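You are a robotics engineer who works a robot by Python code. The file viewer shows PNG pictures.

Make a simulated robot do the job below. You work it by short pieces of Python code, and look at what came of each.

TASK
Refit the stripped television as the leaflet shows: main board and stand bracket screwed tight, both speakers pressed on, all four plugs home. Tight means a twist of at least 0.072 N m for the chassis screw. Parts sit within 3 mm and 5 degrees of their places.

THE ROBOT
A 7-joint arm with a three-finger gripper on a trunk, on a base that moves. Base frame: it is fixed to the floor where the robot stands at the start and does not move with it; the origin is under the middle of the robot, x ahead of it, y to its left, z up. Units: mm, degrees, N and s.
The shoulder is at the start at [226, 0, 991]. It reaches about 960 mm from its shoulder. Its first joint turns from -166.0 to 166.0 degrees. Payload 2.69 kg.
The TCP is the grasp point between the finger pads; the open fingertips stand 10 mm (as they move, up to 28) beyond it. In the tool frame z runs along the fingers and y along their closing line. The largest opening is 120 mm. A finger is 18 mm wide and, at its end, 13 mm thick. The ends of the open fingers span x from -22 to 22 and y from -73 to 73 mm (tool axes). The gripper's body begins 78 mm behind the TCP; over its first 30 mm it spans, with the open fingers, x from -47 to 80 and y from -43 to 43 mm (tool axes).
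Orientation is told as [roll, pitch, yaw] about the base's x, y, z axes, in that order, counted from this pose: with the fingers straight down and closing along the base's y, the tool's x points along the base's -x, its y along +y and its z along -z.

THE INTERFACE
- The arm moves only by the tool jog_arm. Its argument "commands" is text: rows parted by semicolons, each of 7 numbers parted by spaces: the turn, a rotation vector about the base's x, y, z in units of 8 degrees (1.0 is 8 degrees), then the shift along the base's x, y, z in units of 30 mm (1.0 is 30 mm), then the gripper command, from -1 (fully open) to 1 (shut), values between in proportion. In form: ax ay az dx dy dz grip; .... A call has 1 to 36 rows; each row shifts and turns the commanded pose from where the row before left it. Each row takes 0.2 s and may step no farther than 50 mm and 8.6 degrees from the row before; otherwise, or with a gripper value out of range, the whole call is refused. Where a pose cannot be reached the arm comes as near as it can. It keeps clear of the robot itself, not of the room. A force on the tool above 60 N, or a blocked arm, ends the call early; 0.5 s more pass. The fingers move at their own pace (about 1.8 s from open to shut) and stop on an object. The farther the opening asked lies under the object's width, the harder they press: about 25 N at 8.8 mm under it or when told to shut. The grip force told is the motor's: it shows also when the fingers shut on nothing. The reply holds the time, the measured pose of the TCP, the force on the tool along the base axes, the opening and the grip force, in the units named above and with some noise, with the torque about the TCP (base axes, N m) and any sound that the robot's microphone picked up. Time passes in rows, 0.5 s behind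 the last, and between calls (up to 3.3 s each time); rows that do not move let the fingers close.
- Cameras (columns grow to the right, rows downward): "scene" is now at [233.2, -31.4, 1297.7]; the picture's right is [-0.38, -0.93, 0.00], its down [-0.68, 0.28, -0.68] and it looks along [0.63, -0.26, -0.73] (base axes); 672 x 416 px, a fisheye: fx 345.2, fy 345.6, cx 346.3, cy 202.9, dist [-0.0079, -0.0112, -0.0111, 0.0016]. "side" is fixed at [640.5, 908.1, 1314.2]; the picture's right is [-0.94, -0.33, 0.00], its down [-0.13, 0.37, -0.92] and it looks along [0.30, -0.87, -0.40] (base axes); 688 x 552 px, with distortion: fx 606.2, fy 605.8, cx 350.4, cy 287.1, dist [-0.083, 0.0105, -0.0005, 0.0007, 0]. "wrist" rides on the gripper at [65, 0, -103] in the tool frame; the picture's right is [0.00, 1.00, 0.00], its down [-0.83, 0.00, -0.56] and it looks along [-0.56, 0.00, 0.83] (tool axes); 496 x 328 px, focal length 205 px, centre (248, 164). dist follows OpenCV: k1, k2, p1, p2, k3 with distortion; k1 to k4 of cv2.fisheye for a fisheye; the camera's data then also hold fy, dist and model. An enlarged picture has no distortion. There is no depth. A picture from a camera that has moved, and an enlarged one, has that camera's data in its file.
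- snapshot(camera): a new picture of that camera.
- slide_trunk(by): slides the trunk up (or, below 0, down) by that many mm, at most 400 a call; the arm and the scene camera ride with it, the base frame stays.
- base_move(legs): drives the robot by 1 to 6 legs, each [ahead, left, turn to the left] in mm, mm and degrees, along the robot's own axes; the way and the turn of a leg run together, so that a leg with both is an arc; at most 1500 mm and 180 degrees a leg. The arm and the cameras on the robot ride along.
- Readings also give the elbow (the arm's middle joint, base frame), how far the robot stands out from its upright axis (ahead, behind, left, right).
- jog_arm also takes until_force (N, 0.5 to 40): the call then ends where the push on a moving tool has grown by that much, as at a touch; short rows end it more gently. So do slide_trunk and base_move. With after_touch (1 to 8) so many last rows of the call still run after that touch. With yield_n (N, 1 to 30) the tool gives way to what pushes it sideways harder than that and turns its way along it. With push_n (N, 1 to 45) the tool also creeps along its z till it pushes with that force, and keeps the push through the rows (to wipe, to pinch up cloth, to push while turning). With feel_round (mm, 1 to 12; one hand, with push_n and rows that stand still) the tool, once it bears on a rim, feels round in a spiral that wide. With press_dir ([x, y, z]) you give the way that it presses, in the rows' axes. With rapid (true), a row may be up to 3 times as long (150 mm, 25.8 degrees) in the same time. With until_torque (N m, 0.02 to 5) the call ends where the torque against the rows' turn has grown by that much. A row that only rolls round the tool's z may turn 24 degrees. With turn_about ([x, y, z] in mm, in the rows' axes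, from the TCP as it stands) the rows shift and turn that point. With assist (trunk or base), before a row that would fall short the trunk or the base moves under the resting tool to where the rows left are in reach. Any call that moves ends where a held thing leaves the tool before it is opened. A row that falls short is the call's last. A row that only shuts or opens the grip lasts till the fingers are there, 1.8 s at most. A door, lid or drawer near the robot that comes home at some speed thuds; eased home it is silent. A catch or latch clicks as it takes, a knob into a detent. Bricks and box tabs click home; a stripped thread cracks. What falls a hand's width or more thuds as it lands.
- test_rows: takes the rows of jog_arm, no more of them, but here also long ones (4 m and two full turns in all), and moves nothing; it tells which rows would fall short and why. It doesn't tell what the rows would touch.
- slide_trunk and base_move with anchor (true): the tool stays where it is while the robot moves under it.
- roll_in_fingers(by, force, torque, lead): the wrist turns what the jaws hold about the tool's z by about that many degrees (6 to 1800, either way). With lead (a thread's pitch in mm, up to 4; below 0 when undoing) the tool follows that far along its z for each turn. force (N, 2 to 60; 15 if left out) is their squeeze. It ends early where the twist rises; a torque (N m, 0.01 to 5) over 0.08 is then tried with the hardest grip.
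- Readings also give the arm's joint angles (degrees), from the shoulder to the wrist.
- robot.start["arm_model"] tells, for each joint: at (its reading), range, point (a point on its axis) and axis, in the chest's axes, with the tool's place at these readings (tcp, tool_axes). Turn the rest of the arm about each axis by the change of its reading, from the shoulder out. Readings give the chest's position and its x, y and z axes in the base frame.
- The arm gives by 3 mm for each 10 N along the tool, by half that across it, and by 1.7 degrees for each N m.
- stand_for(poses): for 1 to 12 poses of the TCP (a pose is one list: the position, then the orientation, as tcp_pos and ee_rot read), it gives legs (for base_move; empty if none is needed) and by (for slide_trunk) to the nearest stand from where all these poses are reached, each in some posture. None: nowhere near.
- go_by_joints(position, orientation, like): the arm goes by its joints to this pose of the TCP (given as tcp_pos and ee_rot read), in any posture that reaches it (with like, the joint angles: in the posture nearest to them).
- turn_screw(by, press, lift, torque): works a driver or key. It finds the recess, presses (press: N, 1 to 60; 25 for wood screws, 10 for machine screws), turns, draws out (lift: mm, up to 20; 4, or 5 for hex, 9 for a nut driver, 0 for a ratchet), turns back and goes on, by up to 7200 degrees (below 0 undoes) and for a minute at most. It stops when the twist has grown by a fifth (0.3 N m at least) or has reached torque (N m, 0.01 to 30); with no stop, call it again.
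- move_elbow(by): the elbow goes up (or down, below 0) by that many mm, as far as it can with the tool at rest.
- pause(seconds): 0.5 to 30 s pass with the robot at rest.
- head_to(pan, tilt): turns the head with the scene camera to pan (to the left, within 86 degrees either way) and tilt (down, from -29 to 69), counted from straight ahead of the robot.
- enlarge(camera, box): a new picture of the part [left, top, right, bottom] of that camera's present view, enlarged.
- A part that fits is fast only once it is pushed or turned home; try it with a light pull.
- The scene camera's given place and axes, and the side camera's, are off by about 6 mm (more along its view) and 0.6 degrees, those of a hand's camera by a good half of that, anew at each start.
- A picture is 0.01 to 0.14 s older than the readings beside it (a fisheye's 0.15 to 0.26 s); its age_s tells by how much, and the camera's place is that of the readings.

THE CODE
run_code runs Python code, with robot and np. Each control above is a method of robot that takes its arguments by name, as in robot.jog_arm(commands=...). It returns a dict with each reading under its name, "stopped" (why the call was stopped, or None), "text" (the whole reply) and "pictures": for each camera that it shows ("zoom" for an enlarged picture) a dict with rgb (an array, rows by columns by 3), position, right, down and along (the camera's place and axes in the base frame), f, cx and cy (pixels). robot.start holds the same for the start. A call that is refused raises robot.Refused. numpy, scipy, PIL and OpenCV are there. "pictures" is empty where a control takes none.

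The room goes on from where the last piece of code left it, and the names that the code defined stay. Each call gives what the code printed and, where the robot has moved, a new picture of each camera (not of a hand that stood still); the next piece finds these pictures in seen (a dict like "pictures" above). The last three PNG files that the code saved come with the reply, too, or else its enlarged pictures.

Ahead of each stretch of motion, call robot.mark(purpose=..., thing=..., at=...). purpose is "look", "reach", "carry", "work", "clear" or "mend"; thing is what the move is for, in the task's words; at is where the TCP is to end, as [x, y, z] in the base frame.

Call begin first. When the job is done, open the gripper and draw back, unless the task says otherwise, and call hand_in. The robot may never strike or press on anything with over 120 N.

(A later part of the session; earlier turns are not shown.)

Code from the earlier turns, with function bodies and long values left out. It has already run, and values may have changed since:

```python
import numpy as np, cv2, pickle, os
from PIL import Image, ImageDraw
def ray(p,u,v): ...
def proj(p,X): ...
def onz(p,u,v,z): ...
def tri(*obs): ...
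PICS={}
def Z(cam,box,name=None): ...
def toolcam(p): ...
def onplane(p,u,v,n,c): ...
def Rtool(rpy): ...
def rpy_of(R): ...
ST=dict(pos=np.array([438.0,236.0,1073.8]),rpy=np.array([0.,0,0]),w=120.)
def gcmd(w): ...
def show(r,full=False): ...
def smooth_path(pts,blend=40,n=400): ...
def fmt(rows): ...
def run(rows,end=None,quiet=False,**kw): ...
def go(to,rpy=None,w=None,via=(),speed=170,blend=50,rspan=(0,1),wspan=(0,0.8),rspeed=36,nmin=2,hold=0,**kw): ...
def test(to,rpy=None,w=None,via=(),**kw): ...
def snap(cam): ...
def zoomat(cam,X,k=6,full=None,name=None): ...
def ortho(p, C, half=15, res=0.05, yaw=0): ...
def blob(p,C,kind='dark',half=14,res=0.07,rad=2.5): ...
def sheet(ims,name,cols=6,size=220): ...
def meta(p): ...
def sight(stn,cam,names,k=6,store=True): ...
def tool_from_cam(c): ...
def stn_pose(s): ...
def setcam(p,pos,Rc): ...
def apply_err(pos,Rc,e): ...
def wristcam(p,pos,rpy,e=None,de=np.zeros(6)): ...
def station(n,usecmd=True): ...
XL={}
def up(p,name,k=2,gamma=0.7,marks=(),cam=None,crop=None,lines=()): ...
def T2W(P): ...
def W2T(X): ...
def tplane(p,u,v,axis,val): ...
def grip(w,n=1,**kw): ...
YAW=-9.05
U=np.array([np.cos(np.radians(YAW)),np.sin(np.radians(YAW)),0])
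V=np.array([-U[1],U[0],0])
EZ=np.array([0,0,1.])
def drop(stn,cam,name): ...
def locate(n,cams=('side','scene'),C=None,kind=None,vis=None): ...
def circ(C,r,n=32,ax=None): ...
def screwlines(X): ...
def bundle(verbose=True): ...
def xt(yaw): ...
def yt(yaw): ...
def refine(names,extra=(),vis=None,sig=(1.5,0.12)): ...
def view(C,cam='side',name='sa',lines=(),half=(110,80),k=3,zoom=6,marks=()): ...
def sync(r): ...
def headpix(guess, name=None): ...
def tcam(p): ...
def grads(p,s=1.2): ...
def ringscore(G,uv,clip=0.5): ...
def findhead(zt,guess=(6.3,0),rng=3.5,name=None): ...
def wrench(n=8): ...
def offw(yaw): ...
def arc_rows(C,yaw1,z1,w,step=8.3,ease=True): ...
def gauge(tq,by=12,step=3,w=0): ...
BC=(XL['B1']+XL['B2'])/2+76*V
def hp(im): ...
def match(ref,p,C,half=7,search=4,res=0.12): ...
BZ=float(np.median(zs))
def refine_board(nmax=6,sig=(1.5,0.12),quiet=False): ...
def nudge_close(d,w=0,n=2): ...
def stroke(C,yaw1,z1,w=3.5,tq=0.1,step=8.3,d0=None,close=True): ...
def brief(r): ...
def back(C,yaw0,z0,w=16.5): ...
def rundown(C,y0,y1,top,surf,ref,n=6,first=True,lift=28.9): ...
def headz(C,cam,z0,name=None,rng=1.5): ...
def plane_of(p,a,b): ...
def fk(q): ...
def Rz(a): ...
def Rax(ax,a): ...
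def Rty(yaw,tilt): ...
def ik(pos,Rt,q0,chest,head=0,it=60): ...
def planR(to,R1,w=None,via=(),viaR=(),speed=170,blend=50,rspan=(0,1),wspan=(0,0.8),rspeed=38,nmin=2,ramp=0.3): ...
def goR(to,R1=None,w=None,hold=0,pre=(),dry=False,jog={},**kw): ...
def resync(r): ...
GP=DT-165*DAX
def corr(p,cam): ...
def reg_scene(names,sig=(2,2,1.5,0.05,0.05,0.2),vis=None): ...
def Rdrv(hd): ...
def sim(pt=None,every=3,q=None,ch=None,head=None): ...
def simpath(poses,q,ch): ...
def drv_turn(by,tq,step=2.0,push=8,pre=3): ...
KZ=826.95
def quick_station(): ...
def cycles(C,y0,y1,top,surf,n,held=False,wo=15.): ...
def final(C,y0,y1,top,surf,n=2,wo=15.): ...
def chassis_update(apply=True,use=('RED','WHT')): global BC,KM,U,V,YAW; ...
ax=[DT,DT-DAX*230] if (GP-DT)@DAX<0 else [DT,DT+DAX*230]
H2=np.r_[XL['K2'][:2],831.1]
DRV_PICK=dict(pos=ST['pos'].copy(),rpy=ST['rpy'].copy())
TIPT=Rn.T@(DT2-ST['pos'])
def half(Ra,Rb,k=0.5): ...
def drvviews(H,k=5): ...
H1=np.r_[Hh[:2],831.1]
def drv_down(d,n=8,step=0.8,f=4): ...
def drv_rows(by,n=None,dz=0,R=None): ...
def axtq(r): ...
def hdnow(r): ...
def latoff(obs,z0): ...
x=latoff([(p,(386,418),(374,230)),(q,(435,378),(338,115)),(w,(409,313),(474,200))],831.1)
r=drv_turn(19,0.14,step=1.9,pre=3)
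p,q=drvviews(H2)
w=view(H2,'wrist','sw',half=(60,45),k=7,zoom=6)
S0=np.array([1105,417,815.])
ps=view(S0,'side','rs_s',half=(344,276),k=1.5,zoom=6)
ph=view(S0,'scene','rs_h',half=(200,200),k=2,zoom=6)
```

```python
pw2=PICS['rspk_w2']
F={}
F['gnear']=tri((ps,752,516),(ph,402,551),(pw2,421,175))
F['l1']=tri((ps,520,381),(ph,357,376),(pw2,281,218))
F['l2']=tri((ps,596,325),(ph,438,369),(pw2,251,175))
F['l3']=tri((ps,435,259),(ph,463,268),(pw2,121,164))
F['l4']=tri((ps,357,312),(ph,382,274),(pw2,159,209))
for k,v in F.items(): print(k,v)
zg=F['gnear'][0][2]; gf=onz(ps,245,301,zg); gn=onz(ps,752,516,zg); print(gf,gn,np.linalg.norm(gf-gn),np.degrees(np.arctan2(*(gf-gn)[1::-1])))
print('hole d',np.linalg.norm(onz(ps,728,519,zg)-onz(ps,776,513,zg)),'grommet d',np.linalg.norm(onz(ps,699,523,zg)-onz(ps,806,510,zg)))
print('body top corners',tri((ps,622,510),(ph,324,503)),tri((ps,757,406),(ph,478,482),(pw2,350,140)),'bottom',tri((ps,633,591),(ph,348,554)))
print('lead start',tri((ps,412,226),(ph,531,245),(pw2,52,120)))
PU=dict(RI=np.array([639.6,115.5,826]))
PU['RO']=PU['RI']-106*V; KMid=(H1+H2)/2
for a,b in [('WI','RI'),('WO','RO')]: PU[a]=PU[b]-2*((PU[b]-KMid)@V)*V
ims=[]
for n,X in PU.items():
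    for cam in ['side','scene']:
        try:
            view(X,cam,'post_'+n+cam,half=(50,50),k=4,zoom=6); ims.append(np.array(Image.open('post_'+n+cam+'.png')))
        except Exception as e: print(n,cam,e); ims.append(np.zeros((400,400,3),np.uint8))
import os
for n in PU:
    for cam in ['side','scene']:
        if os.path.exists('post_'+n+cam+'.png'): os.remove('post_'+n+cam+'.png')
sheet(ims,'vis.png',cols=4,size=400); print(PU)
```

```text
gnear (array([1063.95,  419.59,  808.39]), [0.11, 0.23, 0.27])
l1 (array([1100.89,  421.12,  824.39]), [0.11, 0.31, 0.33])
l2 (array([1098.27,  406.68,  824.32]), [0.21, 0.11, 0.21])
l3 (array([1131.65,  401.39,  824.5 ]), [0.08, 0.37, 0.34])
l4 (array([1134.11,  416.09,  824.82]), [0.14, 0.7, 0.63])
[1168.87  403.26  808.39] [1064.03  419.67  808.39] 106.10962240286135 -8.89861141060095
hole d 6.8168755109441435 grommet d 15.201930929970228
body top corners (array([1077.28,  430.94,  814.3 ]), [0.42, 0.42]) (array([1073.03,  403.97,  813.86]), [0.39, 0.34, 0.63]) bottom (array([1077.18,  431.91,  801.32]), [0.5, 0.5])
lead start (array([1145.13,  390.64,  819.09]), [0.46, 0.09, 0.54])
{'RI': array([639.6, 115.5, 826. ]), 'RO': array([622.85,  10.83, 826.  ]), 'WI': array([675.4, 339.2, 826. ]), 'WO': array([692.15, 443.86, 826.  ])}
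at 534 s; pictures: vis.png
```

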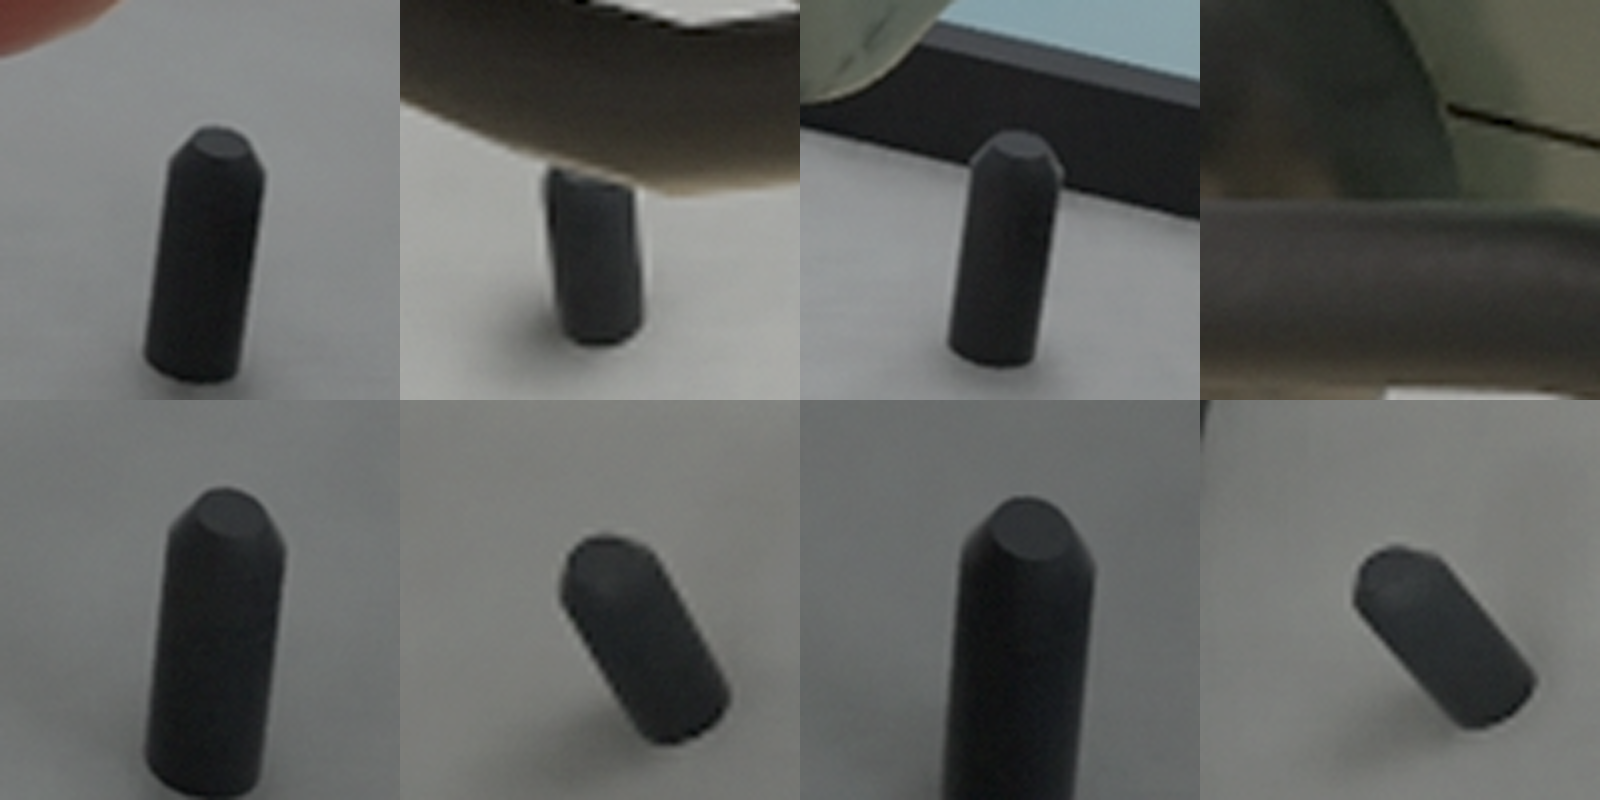

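```python
P=lambda n:PICS['post_'+n]
print('WI',tri((P('WIside'),228,112),(P('WIscene'),202,158)),'WO',tri((P('WOside'),229,128),(P('WOscene'),186,168)))
zt=832.6
POST={n:onz(P(n+'side'),*uv,zt) for n,uv in dict(RI=(221,142),RO=(220,144),WI=(228,112),WO=(229,128)).items()}
for n,X in POST.items(): print(n,X,((X-KMid)@U).round(2),((X-KMid)@V).round(2))
print('base RI',onz(P('RIside'),192,357,815.3),'RO',onz(P('ROside'),191,345,815.3),'d',np.linalg.norm(onz(P('RIside'),144,351,815.3)-onz(P('RIside'),240,364,815.3)))
ims=[(255*(PICS[k]['rgb']/255.)**0.6).astype(np.uint8) for k in ['k1_postA','k1_postB','k1_postC','postD_w']]
for im,k,n in zip(ims,['k1_postA','k1_postB','k1_postC','postD_w'],['RI','RO','WI','WO']):
    uv=proj(PICS[k],circ(POST[n],1.9))-.5; cv2.polylines(im,[np.round(uv*16).astype(np.int32)],False,(0,255,255),1,cv2.LINE_AA,4)
Image.fromarray(np.vstack([np.hstack([i[:328,:490] for i in ims[:2]]),np.hstack([i[:328,:490] for i in ims[2:]])])).save('vis.png')
SR=(gf+gn)/2; print(SR)
print(robot.stand_for(poses=[[SR[0],SR[1],832,0,0,171],[985,246,836,0,-19.4,86]])['text'])
```

```text
WI (array([674.71, 337.73, 830.77]), [0.05, 0.05]) WO (array([691.41, 442.76, 830.92]), [0.08, 0.08])
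RI [639.07 118.99 832.6 ] 6.71 -109.91
RO [622.43  14.46 832.6 ] 6.8 -215.75
WI [674.62 339.84 832.6 ] 6.91 113.79
WO [691.3  444.31 832.6 ] 6.87 219.58
base RI [639.   116.71 815.3 ] RO [622.34  11.92 815.3 ] d 5.835629729539872
[1116.45  411.46  808.39]
legs: [[375.0, 0.0, 0.0]]
by: 0.0
at 534 s; pictures: scene, wrist, side, vis.png
```

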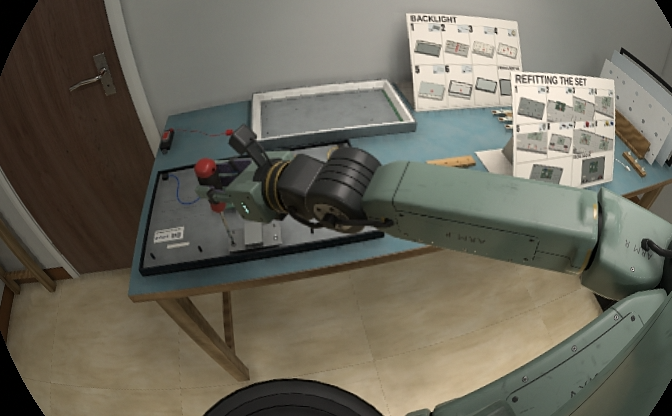

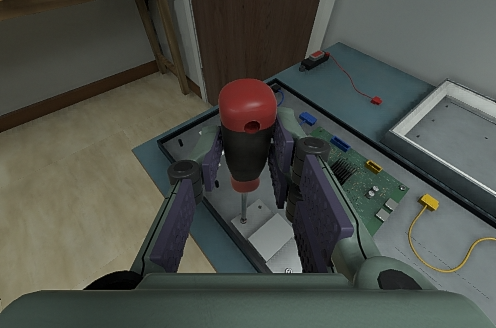

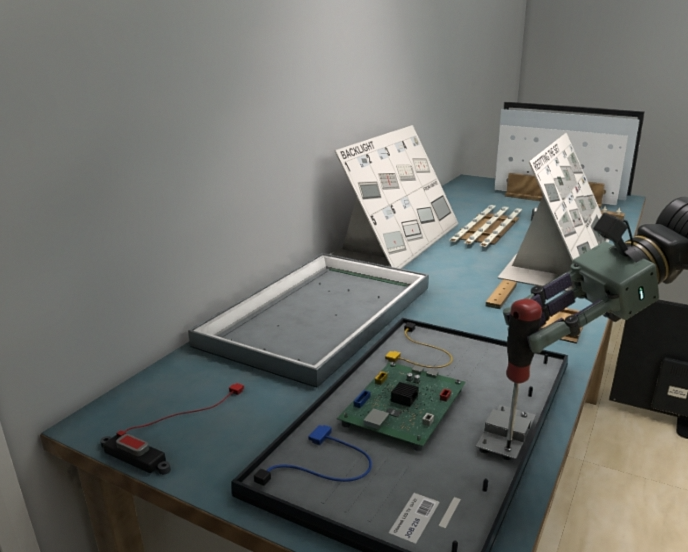

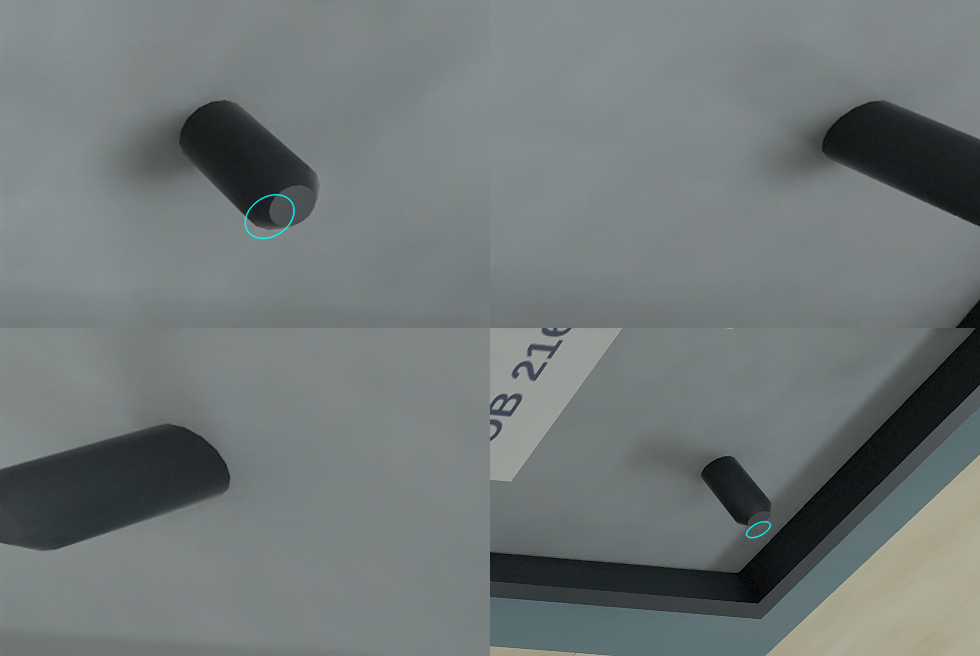

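```python
zt=830.85
POST={n:onz(P(n+'side'),*uv,zt) for n,uv in dict(RI=(221,142),RO=(220,144),WI=(228,112),WO=(229,128)).items()}
for n,X in POST.items(): print(n,X,((X-KMid)@U).round(2),((X-KMid)@V).round(2))
print(tri((P('RIside'),221,142),(PICS['k1_postA'],294,207)))
sc=corr(snap('scene'),'scene'); print('leg foot',onz(sc,246,379,0),'table corner',onz(sc,128,293,800),onz(sc,400,252,800))
Rn=Rtool(ST['rpy']); RPK=Rtool(DRV_PICK['rpy']); RV=half(RPK,Rdrv(70),0.55)
PA=np.array([715,255,1010.])
kw=dict(via=[ST['pos']+[0,0,45]],blend=25,rspan=(0.2,1),speed=150,rspeed=42,ramp=0.2)
rows,end=planR(PA,RV,0,**kw); qq=sim(TIPT,2); goR(PA,RV,0,dry=True,**kw)
```

```text
RI [639.06 116.12 830.85] 7.15 -112.75
RO [622.36  11.22 830.85] 7.24 -218.97
WI [674.74 337.78 830.85] 7.36 111.76
WO [691.48 442.62 830.85] 7.32 217.94
(array([639.03, 116.39, 831.04]), [0.03, 0.03])
leg foot [660.12 456.38   0.  ] table corner [637.2  516.49 800.  ] [544.39 -26.94 800.  ]
0 q [104. 110. -84. 146. -83.   9.   9.] e 0.0 el [ 184.  -90. 1164.] wr [ 472.  116. 1090.] tcp [ 640.  255. 1001.] [657. 270. 829.]
2 q [104. 108. -81. 145. -79.  12.   6.] e 0.0 el [ 181.  -93. 1156.] wr [ 472.  116. 1103.] tcp [ 640.  255. 1014.] [657. 270. 842.]
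4 q [103. 111. -75. 143. -71.  17.  14.] e 0.1 el [ 186.  -85. 1176.] wr [ 480.  123. 1139.] tcp [ 646.  255. 1037.] [642. 281. 865.]
6 q [ 98. 117. -76. 138. -66.  21.  26.] e 0.0 el [ 218.  -73. 1208.] wr [ 512.  131. 1155.] tcp [ 670.  255. 1032.] [633. 302. 869.]
8 q [ 92. 120. -79. 132. -59.  26.  36.] e 0.0 el [ 253.  -65. 1222.] wr [ 548.  135. 1164.] tcp [ 692.  255. 1021.] [629. 326. 876.]
10 q [ 86. 121. -82. 125. -53.  31.  44.] e 0.0 el [ 285.  -59. 1225.] wr [ 585.  136. 1169.] tcp [ 712.  255. 1011.] [632. 348. 889.]
11 q [ 85. 121. -83. 124. -52.  32.  44.] e 0.1 el [ 289.  -58. 1225.] wr [ 590.  136. 1170.] tcp [ 715.  255. 1010.] [632. 351. 891.]
11 every row is in reach
at 534 s; pictures: scene, wrist, side
```

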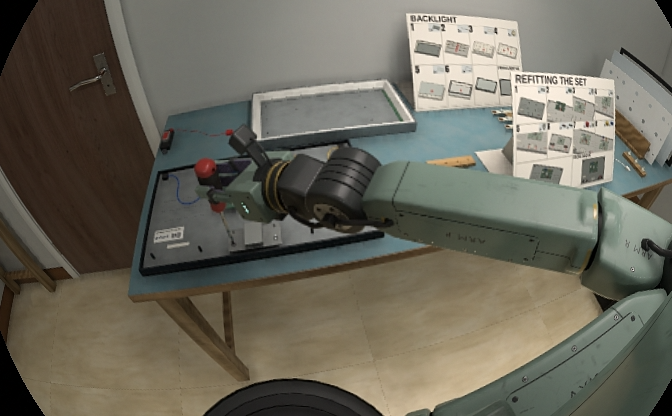

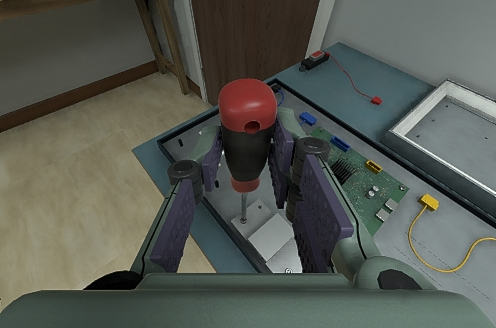

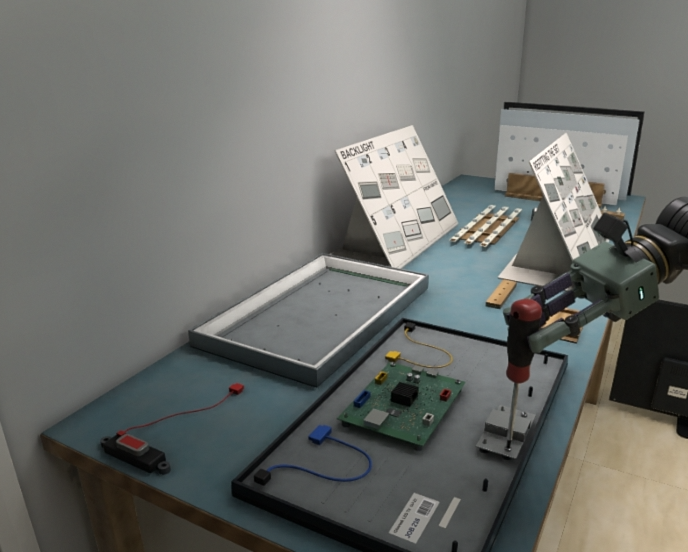

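```python
robot.mark(purpose='carry',thing='screwdriver',at=DRV_PICK['pos'].tolist())
r=goR(PA,RV,0,**kw)
r=robot.base_move(legs=[[218,0,0]]); show(r); resync(r); ST['w']=0
PB=DRV_PICK['pos']+[0,0,6]
kw=dict(via=[PB+[0,0,75]],blend=45,rspan=(0,0.72),speed=150,rspeed=42,ramp=0.25)
rows,end=planR(PB,RPK,0,**kw); qq=sim(TIPT,2); goR(PB,RPK,0,dry=True,**kw)
for H,n in [(H1,'sa'),(H2,'sb')]: print(headz(H,'side',831,n))
```

```text
t 536.7 stop: None | pos [716.8, 255.1, 1008.3] rot [-41.9, 24.6, 158.4] F [0.2, 0.6, -1.1] T [-0.04, -0.02, -0.02] w 33.8 g 25.0
   joint angles: [83.7, 109.9, -77.9, 124.5, -65.9, 40.8, 54.1] | elbow: [301.4, -85.2, 1163.5] | joints allow a turn about the tool's z of: [20.0, -230.0] | robot x, y, heading: [7.1, 249.6, -0.3] | chest position: [131.1, 245.6, 1035.3]
t 538.7 stop: None | pos [932.3, 255.6, 1009.5] rot [-41.7, 24.8, 158.6] F [-0.5, -0.2, -0.6] T [0.0, -0.02, -0.02] w 33.8 g 25.1
   joint angles: [83.7, 110.0, -77.8, 124.5, -65.9, 40.9, 54.0] | elbow: [517.3, -83.7, 1163.0] | robot x, y, heading: [223.0, 250.2, 0.1] | chest position: [348.8, 245.3, 1035.1]
0 q [ 84. 110. -78. 125. -66.  41.  54.] e 0.0 el [ 520.  -84. 1166.] wr [ 807.  137. 1169.] tcp [ 932.  256. 1010.] [850. 352. 890.]
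2 q [ 83. 111. -78. 124. -66.  41.  58.] e 0.2 el [ 523.  -81. 1173.] wr [ 810.  140. 1169.] tcp [ 934.  255. 1006.] [852. 356. 890.]
4 q [ 80. 115. -81. 122. -65.  42.  69.] e 0.0 el [ 538.  -67. 1193.] wr [ 826.  152. 1168.] tcp [943. 254. 991.] [861. 370. 890.]
6 q [ 75. 119. -86. 118. -63.  46.  83.] e 0.0 el [ 564.  -49. 1210.] wr [ 853.  165. 1166.] tcp [954. 252. 972.] [881. 388. 891.]
8 q [ 69. 120. -91. 112. -59.  51.  95.] e 0.0 el [ 594.  -33. 1215.] wr [ 886.  173. 1160.] tcp [965. 250. 952.] [909. 403. 890.]
10 q [ 63. 120. -96. 106. -54.  56. 105.] e 0.0 el [ 623.  -17. 1214.] wr [ 922.  176. 1148.] tcp [975. 248. 931.] [941. 413. 884.]
12 q [  57.  120. -102.   99.  -48.   60.  114.] e 0.0 el [ 649.   -2. 1207.] wr [ 956.  174. 1131.] tcp [981. 247. 908.] [975. 418. 873.]
14 q [  54.  118. -107.   95.  -44.   62.  120.] e 0.3 el [ 668.    7. 1197.] wr [ 979.  169. 1108.] tcp [984. 246. 886.] [1000.  417.  855.]
16 q [  53.  117. -109.   95.  -45.   60.  120.] e 0.1 el [ 673.    7. 1189.] wr [ 979.  168. 1085.] tcp [985. 246. 863.] [1000.  417.  832.]
18 q [  52.  116. -111.   95.  -46.   58.  119.] e 0.1 el [ 677.    6. 1182.] wr [ 979.  168. 1068.] tcp [985. 246. 846.] [1000.  417.  816.]
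20 q [  52.  116. -111.   95.  -46.   58.  119.] e 0.0 el [ 678.    6. 1180.] wr [ 979.  168. 1064.] tcp [985. 246. 842.] [1000.  417.  811.]
20 every row is in reach
(np.float64(831.0), np.float64(-0.3), np.float64(0.6))
(np.float64(830.9), np.float64(0.45), np.float64(0.51))
at 539 s; pictures: scene, wrist, side, sa.png, sb.png
```

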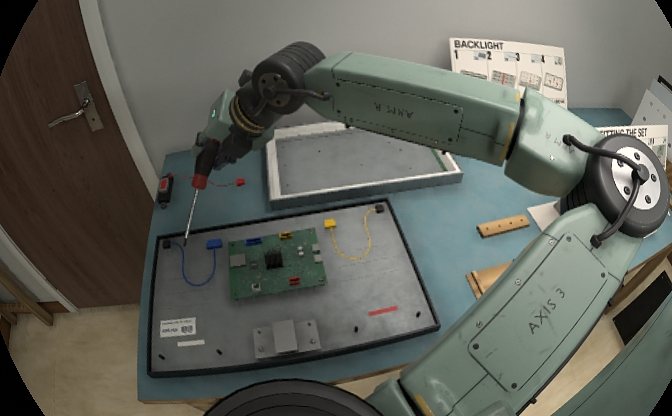

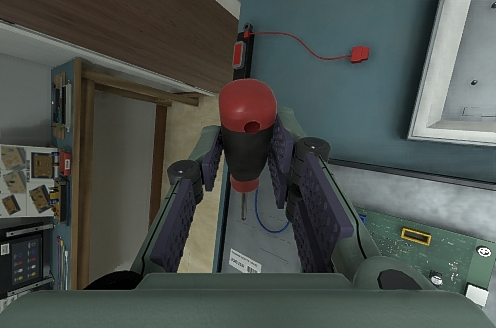

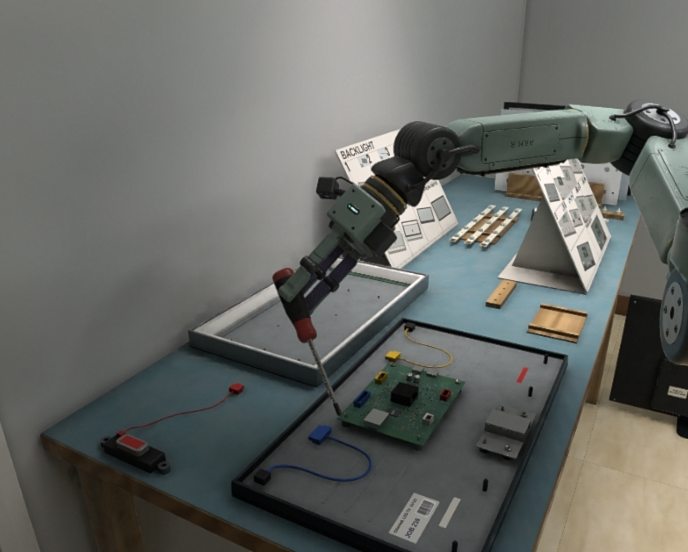

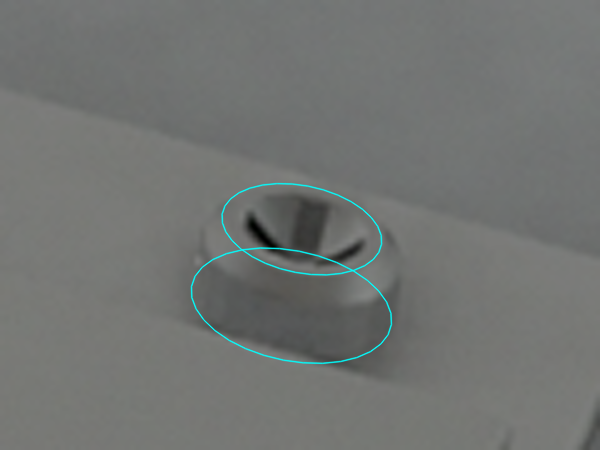

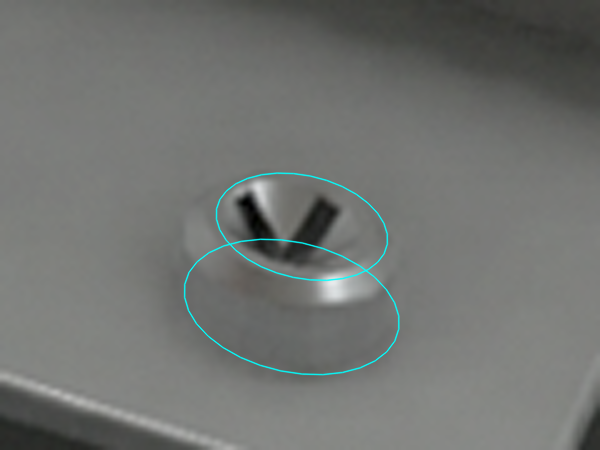

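```python
reg_scene(['RED','WHT'])
def head3(Cxy,z0):
    ps_=[corr(zoomat(cam,np.r_[Cxy[:2],z0],6,corr(snap(cam),cam)),cam) for cam in ('side','scene')]; Gs=[grads(p,0.8) for p in ps_]
    def sc(X): return sum(ringscore(G,proj(p,circ(X,2.72,48)[:-1]))+ringscore(G,proj(p,circ(X,3.62,48)[:-1])) for p,G in zip(ps_,Gs))
    b=max((sc([Cxy[0]+a,Cxy[1]+c,z0+e]),a,c,e) for a in np.arange(-.8,.81,.2) for c in np.arange(-.8,.81,.2) for e in np.arange(-.8,.81,.1))
    return np.array([Cxy[0]+b[1],Cxy[1]+b[2],z0+b[3]]),round(b[0],2)
print('K1',head3(H1,831),'K2',head3(H2,831),'KZ',KZ); print('B1',head3(XL['B1'],832.5),'B2',head3(XL['B2'],832.5),'BZ',BZ)
uvw=lambda u,v,z: np.r_[(BC+u*U+v*V)[:2],z]
SK0=dict(white=(-49,36),red=(-49,-30),blue=(50,30),yellow=(50,-27))
ims=[]
for cam in ['side','scene']:
    for n,(u,v) in SK0.items():
        view(uvw(u,v,834),cam,'t',half=(80,80),k=3,zoom=6); PICS['sk_'+n+cam]=PICS['t']; ims.append(np.array(Image.open('t.png')))
os.remove('t.png'); sheet(ims,'vis.png',cols=4,size=480)
pb=corr(zoomat('scene',BC,2.2,corr(snap('scene'),'scene')),'scene'); PICS['chassis_h']=pb
im,G=ortho(pb,uvw(0,0,BZ),(110,150),0.25,YAW); Image.fromarray((255*(im/255.)**0.7).astype(np.uint8)).save('o.png')
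```

```text
scene reg [-0.72  0.31  0.93  0.   -0.   -0.03] res [ 0.01  0.   -0.01 -0.  ]
K1 (array([643.26, 188.07, 831.1 ]), np.float64(1.53)) K2 (array([656.37, 269.08, 830.8 ]), np.float64(1.22)) KZ 826.95
B1 (array([848.36, 119.81, 832.6 ]), np.float64(1.7)) B2 (array([743.62, 136.55, 832.6 ]), np.float64(1.57)) BZ 828.5221607323857
at 539 s; pictures: vis.png, o.png
```

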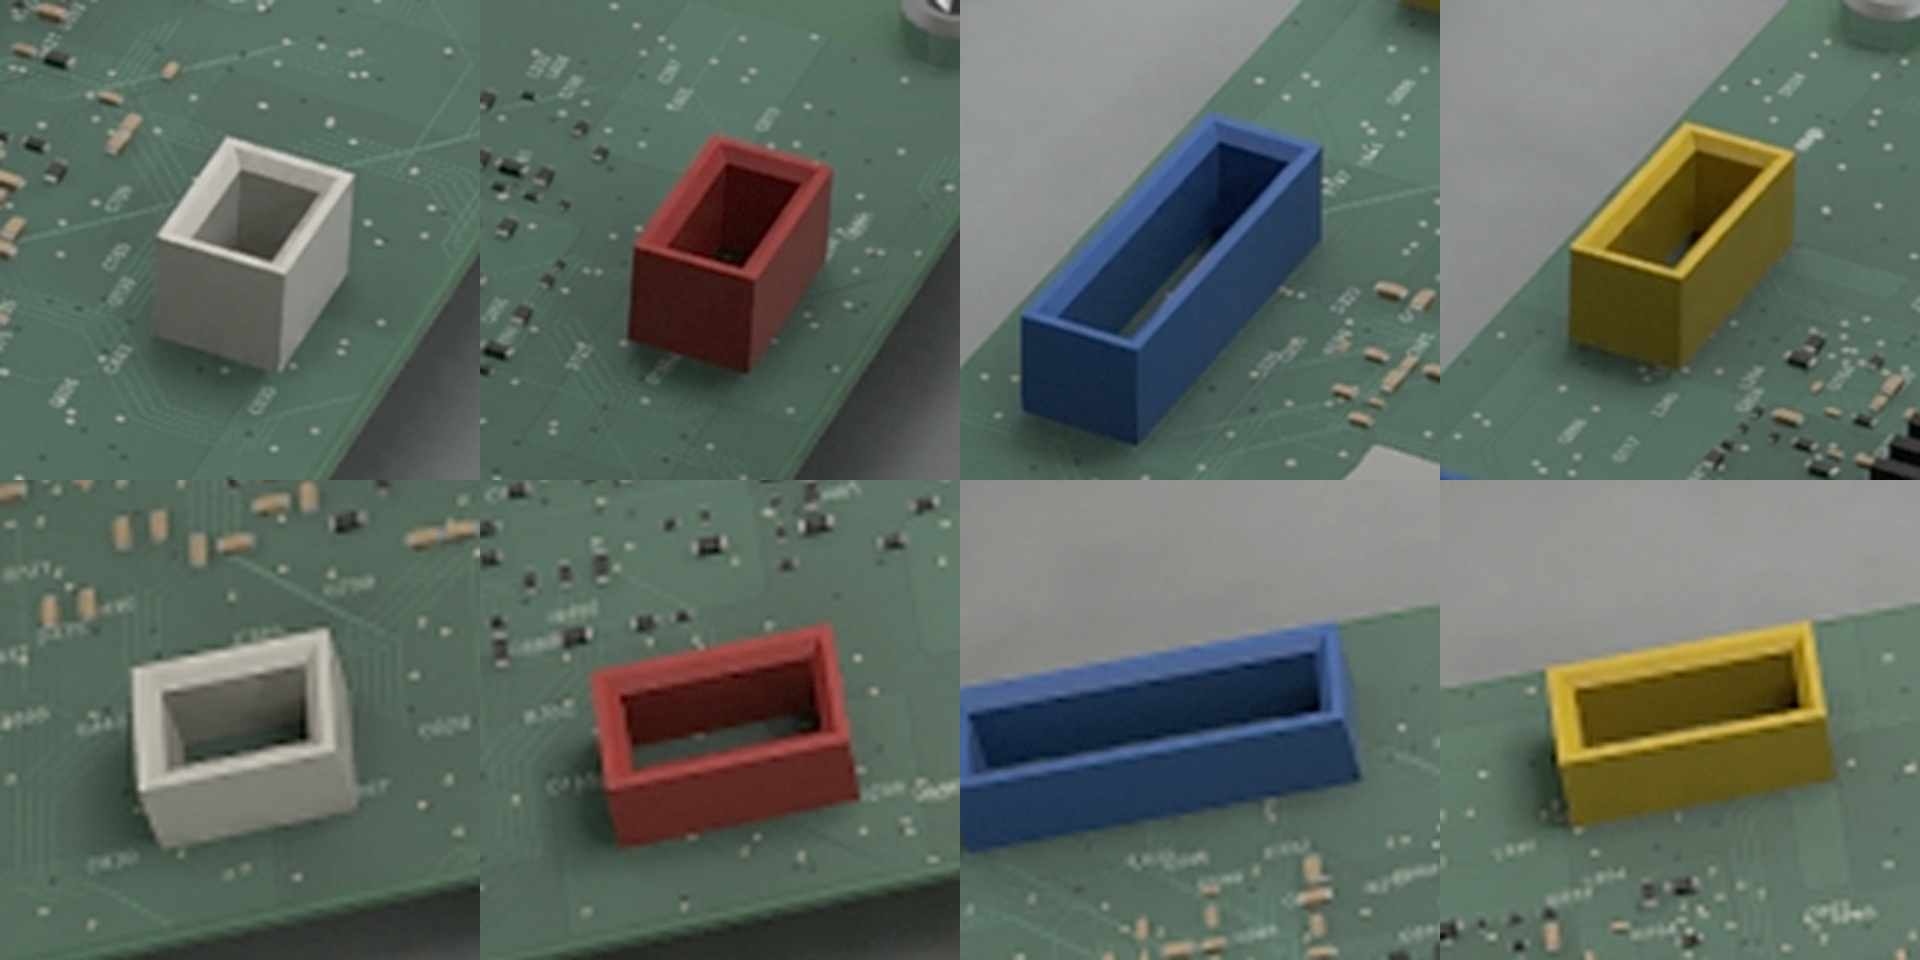

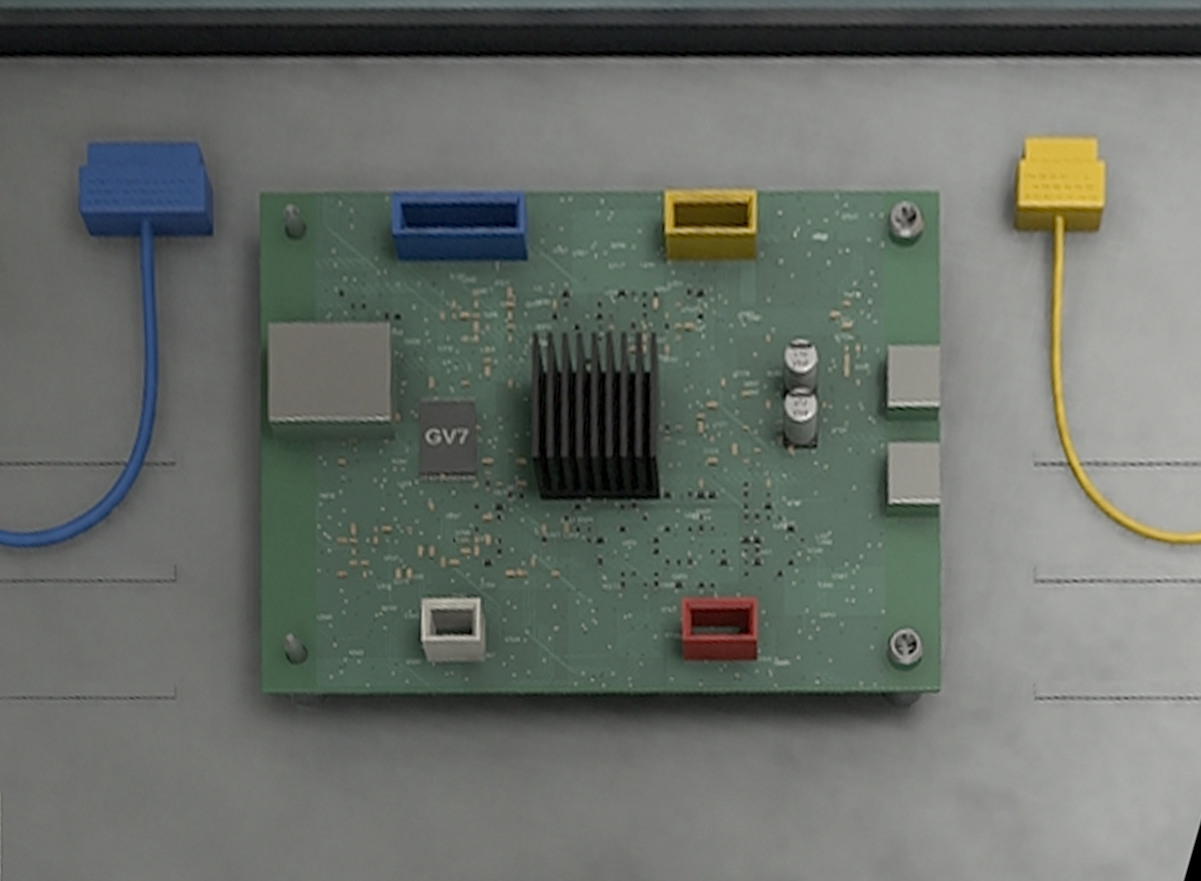

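```python
def head1(X0,cam,n=4):
    full=corr(snap(cam),cam); ps_=[corr(zoomat(cam,X0,6,full),cam) for k in range(n)]; Gs=[grads(p,0.8) for p in ps_]
    o,d=ray(ps_[0],*proj(ps_[0],X0)); lat=np.cross(d,EZ); lat/=np.linalg.norm(lat)
    def sc(X): return np.mean([ringscore(G,proj(p,circ(X,2.72,48)[:-1]))+ringscore(G,proj(p,circ(X,3.62,48)[:-1])) for p,G in zip(ps_,Gs)])
    b=max((sc(X0+e*EZ+l*lat),e,l) for e in np.arange(-.6,.61,.05) for l in np.arange(-.6,.61,.1))
    return round(X0[2]+b[1],2),round(b[2],2),round(b[0],2)
ims=[]
for n,z in [('K1',831),('K2',831),('B1',832.6),('B2',832.6)]:
    X0=np.r_[XL[n][:2],z]; print(n,XL[n],head1(X0,'side'),head1(X0,'scene'))
for cam in ['side','scene']:
  for n,z in [('K1',831),('K2',831),('B1',832.6),('B2',832.6)]:
    X0=np.r_[XL[n][:2],z]; view(X0-2*EZ,cam,'t',half=(36,36),k=6,zoom=6,lines=[circ(X0,3.62)]); ims.append(np.array(Image.open('t.png')))
os.remove('t.png'); sheet(ims,'vis.png',cols=4,size=430)
```

```text
K1 [643.37 187.97 824.87] (np.float64(830.95), np.float64(0.1), np.float64(0.64)) (np.float64(830.8), np.float64(-0.1), np.float64(0.95))
K2 [656.37 269.08 824.89] (np.float64(830.9), np.float64(0.4), np.float64(0.5)) (np.float64(830.6), np.float64(-0.0), np.float64(0.79))
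B1 [848.36 119.81 827.02] (np.float64(832.6), np.float64(0.1), np.float64(0.87)) (np.float64(832.35), np.float64(-0.0), np.float64(0.82))
B2 [743.62 136.55 827.01] (np.float64(832.6), np.float64(-0.0), np.float64(0.66)) (np.float64(832.45), np.float64(-0.0), np.float64(0.94))
at 539 s; pictures: vis.png
```

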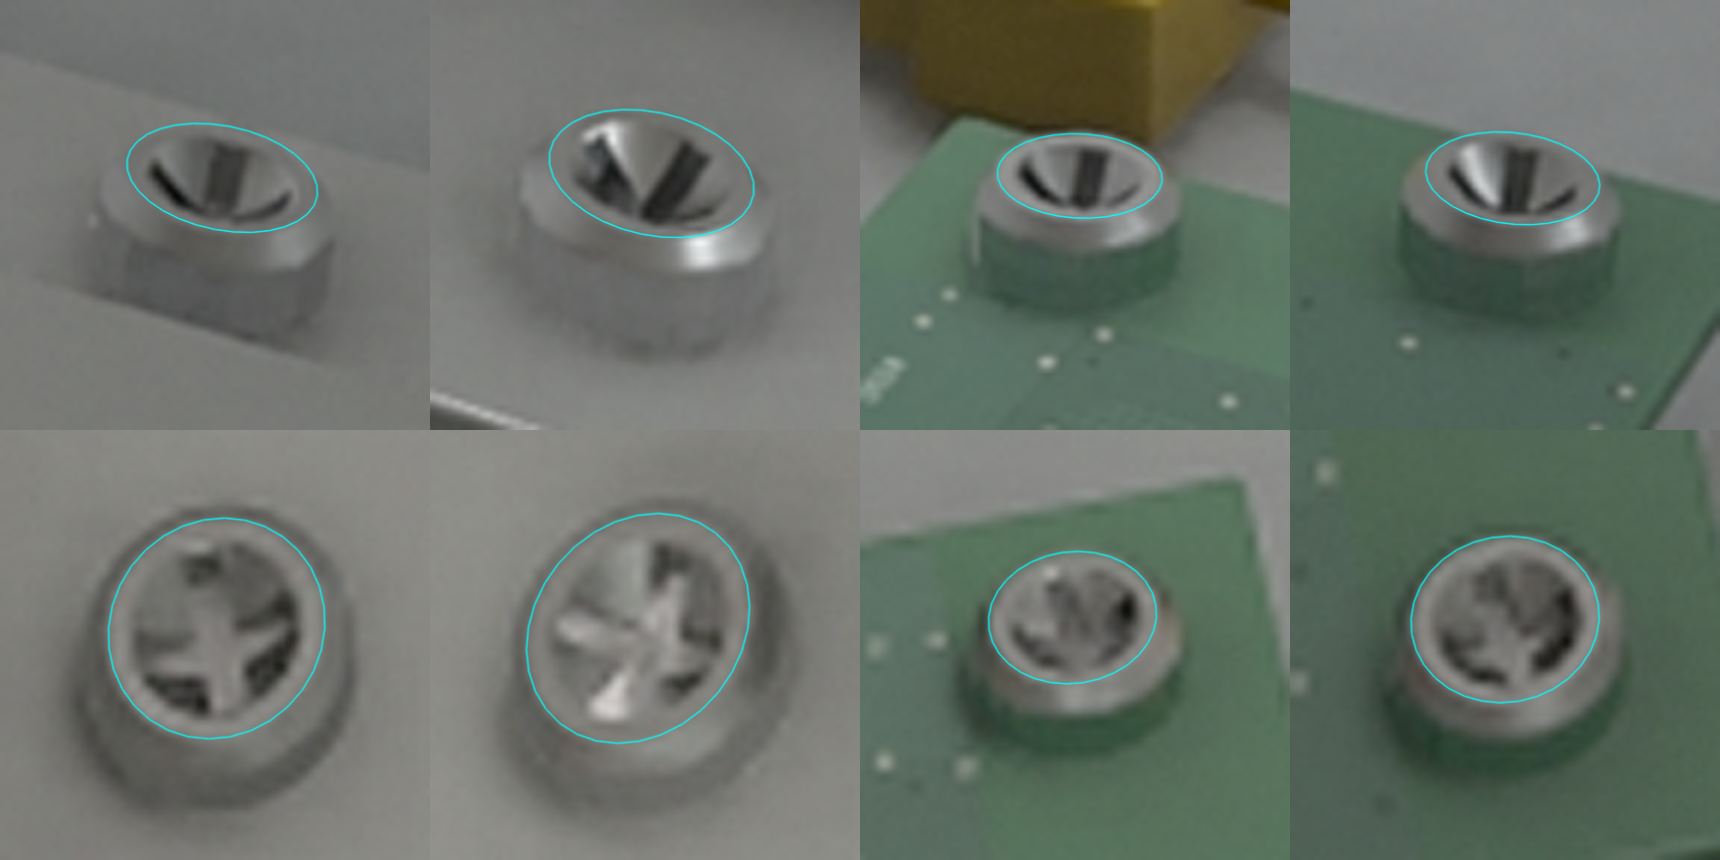

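```python
cs=dict(white=([(156,235),(229,137),(354,173),(284,274)],[(133,188),(329,148),(335,272),(139,312)]),
 red=([(154,245),(238,135),(353,168),(275,279)],[(111,192),(351,143),(366,259),(126,309)]),
 blue=([(61,315),(253,114),(363,145),(179,349)],[None,(375,141),(385,239),None]),
 yellow=([(130,248),(248,122),(356,151),(240,279)],[(106,187),(372,140),(388,236),(120,283)]))
loc=lambda X: np.array([(X-BC)@U,(X-BC)@V,X[2]])
SK={}
for n,(a,b) in cs.items():
    print(n,[loc(tri((PICS['sk_'+n+'side'],*s),(PICS['sk_'+n+'scene'],*h))[0]).round(1).tolist() for s,h in zip(a,b) if h])
    L=np.array([loc(onz(PICS['sk_'+n+'side'],*s,837.5)) for s in a]); SK[n]=dict(u=L[:,0].mean(),v=L[:,1].mean(),lu=(L[:2,0].mean()-L[2:,0].mean()),lv=L[[0,3],1].mean()-L[1:3,1].mean()); print('   ',{k:round(v,2) for k,v in SK[n].items()})
for n,(u,v) in dict(blue=(68,112),yellow=(72,-117)).items():
    for cam in ['side','scene']:
        PICS['pl_'+n+cam]=corr(zoomat(cam,uvw(u,v,820),6,corr(snap(cam),cam)),cam)
r=goR(PB,RPK,0,**kw)
rows=[np.r_[0,0,0,0,0,-1.2/30,1]]*8
r=run(rows,dict(pos=ST['pos']-[0,0,9.6]),until_force=2.5)
view(GP,'side','sa',lines=[ax],half=(340,270),k=1.5,zoom=4,marks=[GP]);
```

```text
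white [[-44.8, 43.1, 837.6], [-44.9, 28.7, 837.6], [-55.2, 28.8, 837.8], [-55.1, 43.0, 837.6]]
    {'u': np.float64(-49.85), 'v': np.float64(35.64), 'lu': np.float64(10.2), 'lv': np.float64(14.39)}
red [[-44.8, -21.0, 837.6], [-45.0, -39.2, 837.7], [-54.9, -39.0, 837.7], [-55.0, -20.9, 837.7]]
    {'u': np.float64(-49.87), 'v': np.float64(-30.26), 'lu': np.float64(10.03), 'lv': np.float64(18.16)}
blue [[55.0, 18.1, 837.7], [45.0, 18.0, 837.6]]
    {'u': np.float64(50.18), 'v': np.float64(34.01), 'lu': np.float64(10.04), 'lv': np.float64(32.28)}
yellow [[55.4, -16.6, 837.6], [55.3, -39.1, 837.7], [45.1, -39.2, 837.6], [45.3, -16.8, 837.4]]
    {'u': np.float64(50.38), 'v': np.float64(-28.06), 'lu': np.float64(10.09), 'lv': np.float64(22.66)}
t 543.1 stop: None | pos [986.5, 247.1, 839.8] rot [0.0, -19.5, 85.9] F [0.0, -0.6, -0.4] T [-0.05, -0.03, 0.0] w 33.8 g 24.7
   joint angles: [55.3, 102.9, -98.1, 95.2, -62.3, 68.2, 127.9] | elbow: [678.9, -23.2, 1110.6] | joints allow a turn about the tool's z of: [60.0, -300.0] | robot x, y, heading: [224.3, 247.8, -0.1] | chest position: [349.2, 245.3, 1035.2]
t 544.6 stop: stopped in row 5: the force on the tool changed by as much as was asked; the commanded pose now lies on the row's line, as far along as the tool got | pos [986.8, 246.1, 837.2] rot [0.0, -19.5, 85.9] F [0.0, 0.2, 0.0] T [-0.05, -0.01, 0.02] w 33.8 g 24.7
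   joint angles: [55.4, 102.7, -98.4, 95.3, -62.5, 68.0, 127.8] | elbow: [675.6, -23.6, 1110.6] | joints allow a turn about the tool's z of: [60.0, -300.0] | robot x, y, heading: [224.3, 247.8, -0.1] | chest position: [349.1, 245.3, 1035.2] | stopped in row 5: the force on the tool changed by as much as was asked; the commanded pose now lies on the row's line, as far along as the tool got
at 545 s; pictures: scene, wrist, side, sa.png
```

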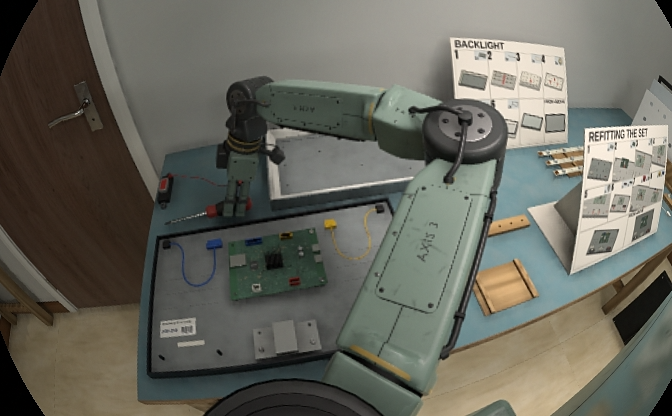

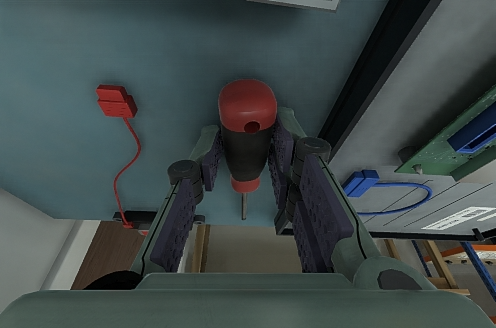

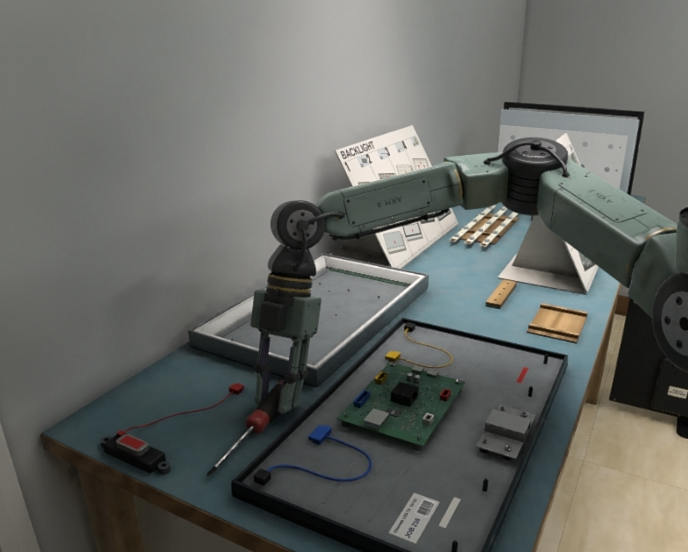

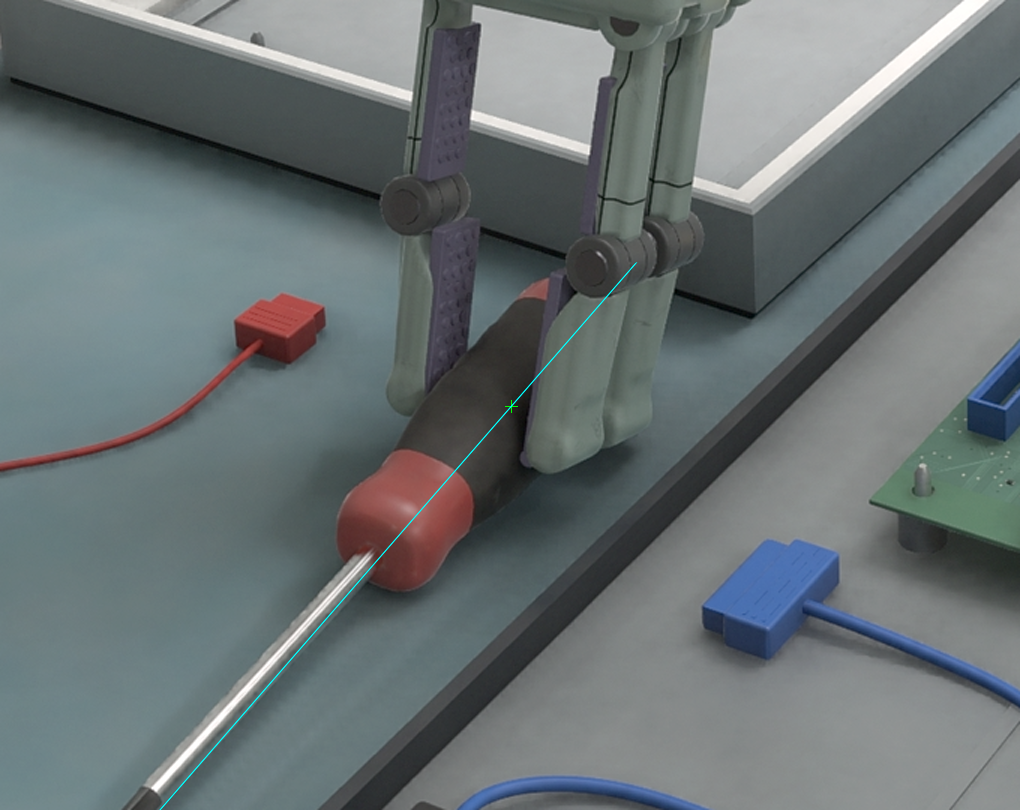

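```python
robot.mark(purpose='clear',thing='screwdriver',at=(ST['pos']+[0,-15,45]).tolist())
r=run([np.r_[0,0,0,0,0,-0.8/30,gcmd(25)],np.r_[np.zeros(6),gcmd(46)]],dict(pos=ST['pos']-[0,0,0.8],w=46),quiet=True)
SR=np.array([1116.3,411.4,814.4]); YS=-188.95
PG=SR+[0,0,28.6]
robot.mark(purpose='reach',thing='red speaker',at=PG.tolist())
zt_=Rtool(ST['rpy'])[:,2]
kw=dict(via=[ST['pos']-62*zt_,PG+[0,0,50]],blend=30,rspan=(0.18,0.85),wspan=(0.3,0.8),speed=170)
rows,end=planR(PG+[0,0,17],Rty(YS,0),36,**kw); sim(every=3)
r=goR(PG+[0,0,17],Rty(YS,0),36,hold=1,**kw)
station('rspk',False)
axs=np.array([np.cos(np.radians(YS+180)),np.sin(np.radians(YS+180)),0]); lat=np.cross(EZ,axs)
def rect(Cc,a,b,la,lb): return [Cc+sa*la/2*a+sb*lb/2*b for sa,sb in [(1,1),(1,-1),(-1,-1),(-1,1),(1,1)]]
L=[rect(SR+[0,0,10],axs,lat,33.7,14.7),circ(SR+53*axs-[0,0,6],3.3),circ(SR-53*axs-[0,0,6],3.3)]
pw=up(corr(Z('wrist',[124,10,372,220]),'wrist'),'sw',2,lines=L)
tips=[[T2W([x,y,28]) for x in xs] for xs,y in [((-9,9),-18),((-22,22),18)]]
p=view(SR+[0,0,15],'side','sa',lines=L+tips,half=(340,270),k=1.5,zoom=5)
```

```text
0 q [ 55. 103. -98.  95. -62.  68. 128.] e 0.0 el [ 679.  -24. 1109.] wr [ 981.  168. 1058.] tcp [987. 246. 836.] 
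3 q [ 55. 103. -98.  95. -62.  69. 127.] e 0.0 el [ 677.  -25. 1114.] wr [ 981.  165. 1068.] tcp [987. 243. 846.] 
6 q [ 57. 105. -95.  93. -59.  73. 126.] e 0.0 el [ 670.  -26. 1129.] wr [ 982.  155. 1104.] tcp [987. 233. 882.] 
9 q [ 47. 105. -94.  85. -61.  80. 110.] e 0.0 el [ 713.   15. 1126.] wr [1021.  204. 1121.] tcp [1015.  267.  894.] 
12 q [ 36. 104. -95.  75. -65.  85.  91.] e 0.0 el [ 753.   69. 1121.] wr [1056.  266. 1125.] tcp [1044.  308.  894.] 
15 q [ 25. 104. -96.  65. -69.  89.  70.] e 0.0 el [ 782.  129. 1116.] wr [1083.  329. 1128.] tcp [1073.  350.  894.] 
18 q [ 14. 103. -98.  53. -74.  91.  49.] e 0.0 el [ 799.  193. 1111.] wr [1103.  390. 1128.] tcp [1102.  391.  893.] 
21 q [   9.  100. -100.   46.  -76.   90.   45.] e 0.1 el [ 805.  226. 1094.] wr [1116.  411. 1105.] tcp [1116.  411.  870.] 
24 q [   9.  100. -100.   46.  -76.   90.   45.] e 0.0 el [ 806.  225. 1089.] wr [1116.  411. 1095.] tcp [1116.  411.  860.] 
t 550.6 stop: None | pos [1115.2, 409.5, 859.8] rot [-0.1, 0.1, 171.1] F [-0.6, -0.1, -0.1] T [0.01, -0.01, 0.02] w 36.0 g 0.1
   joint angles: [9.5, 99.8, -100.1, 47.4, -76.0, 89.2, 45.9] | elbow: [806.9, 219.8, 1090.4] | joints allow a turn about the tool's z of: [130.0, -210.0] | robot x, y, heading: [224.3, 247.8, -0.1] | chest position: [349.2, 245.3, 1035.2]
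rspk cmd [1116.3  411.4  860. ] [  0.     0.   171.05] read [1115.2, 409.5, 859.8] [-0.1, 0.1, 171.1] cam [1114.07  409.95  858.81] [ -0.11   0.17 171.33]
at 551 s; pictures: scene, wrist, side, sw.png, sa.png
```

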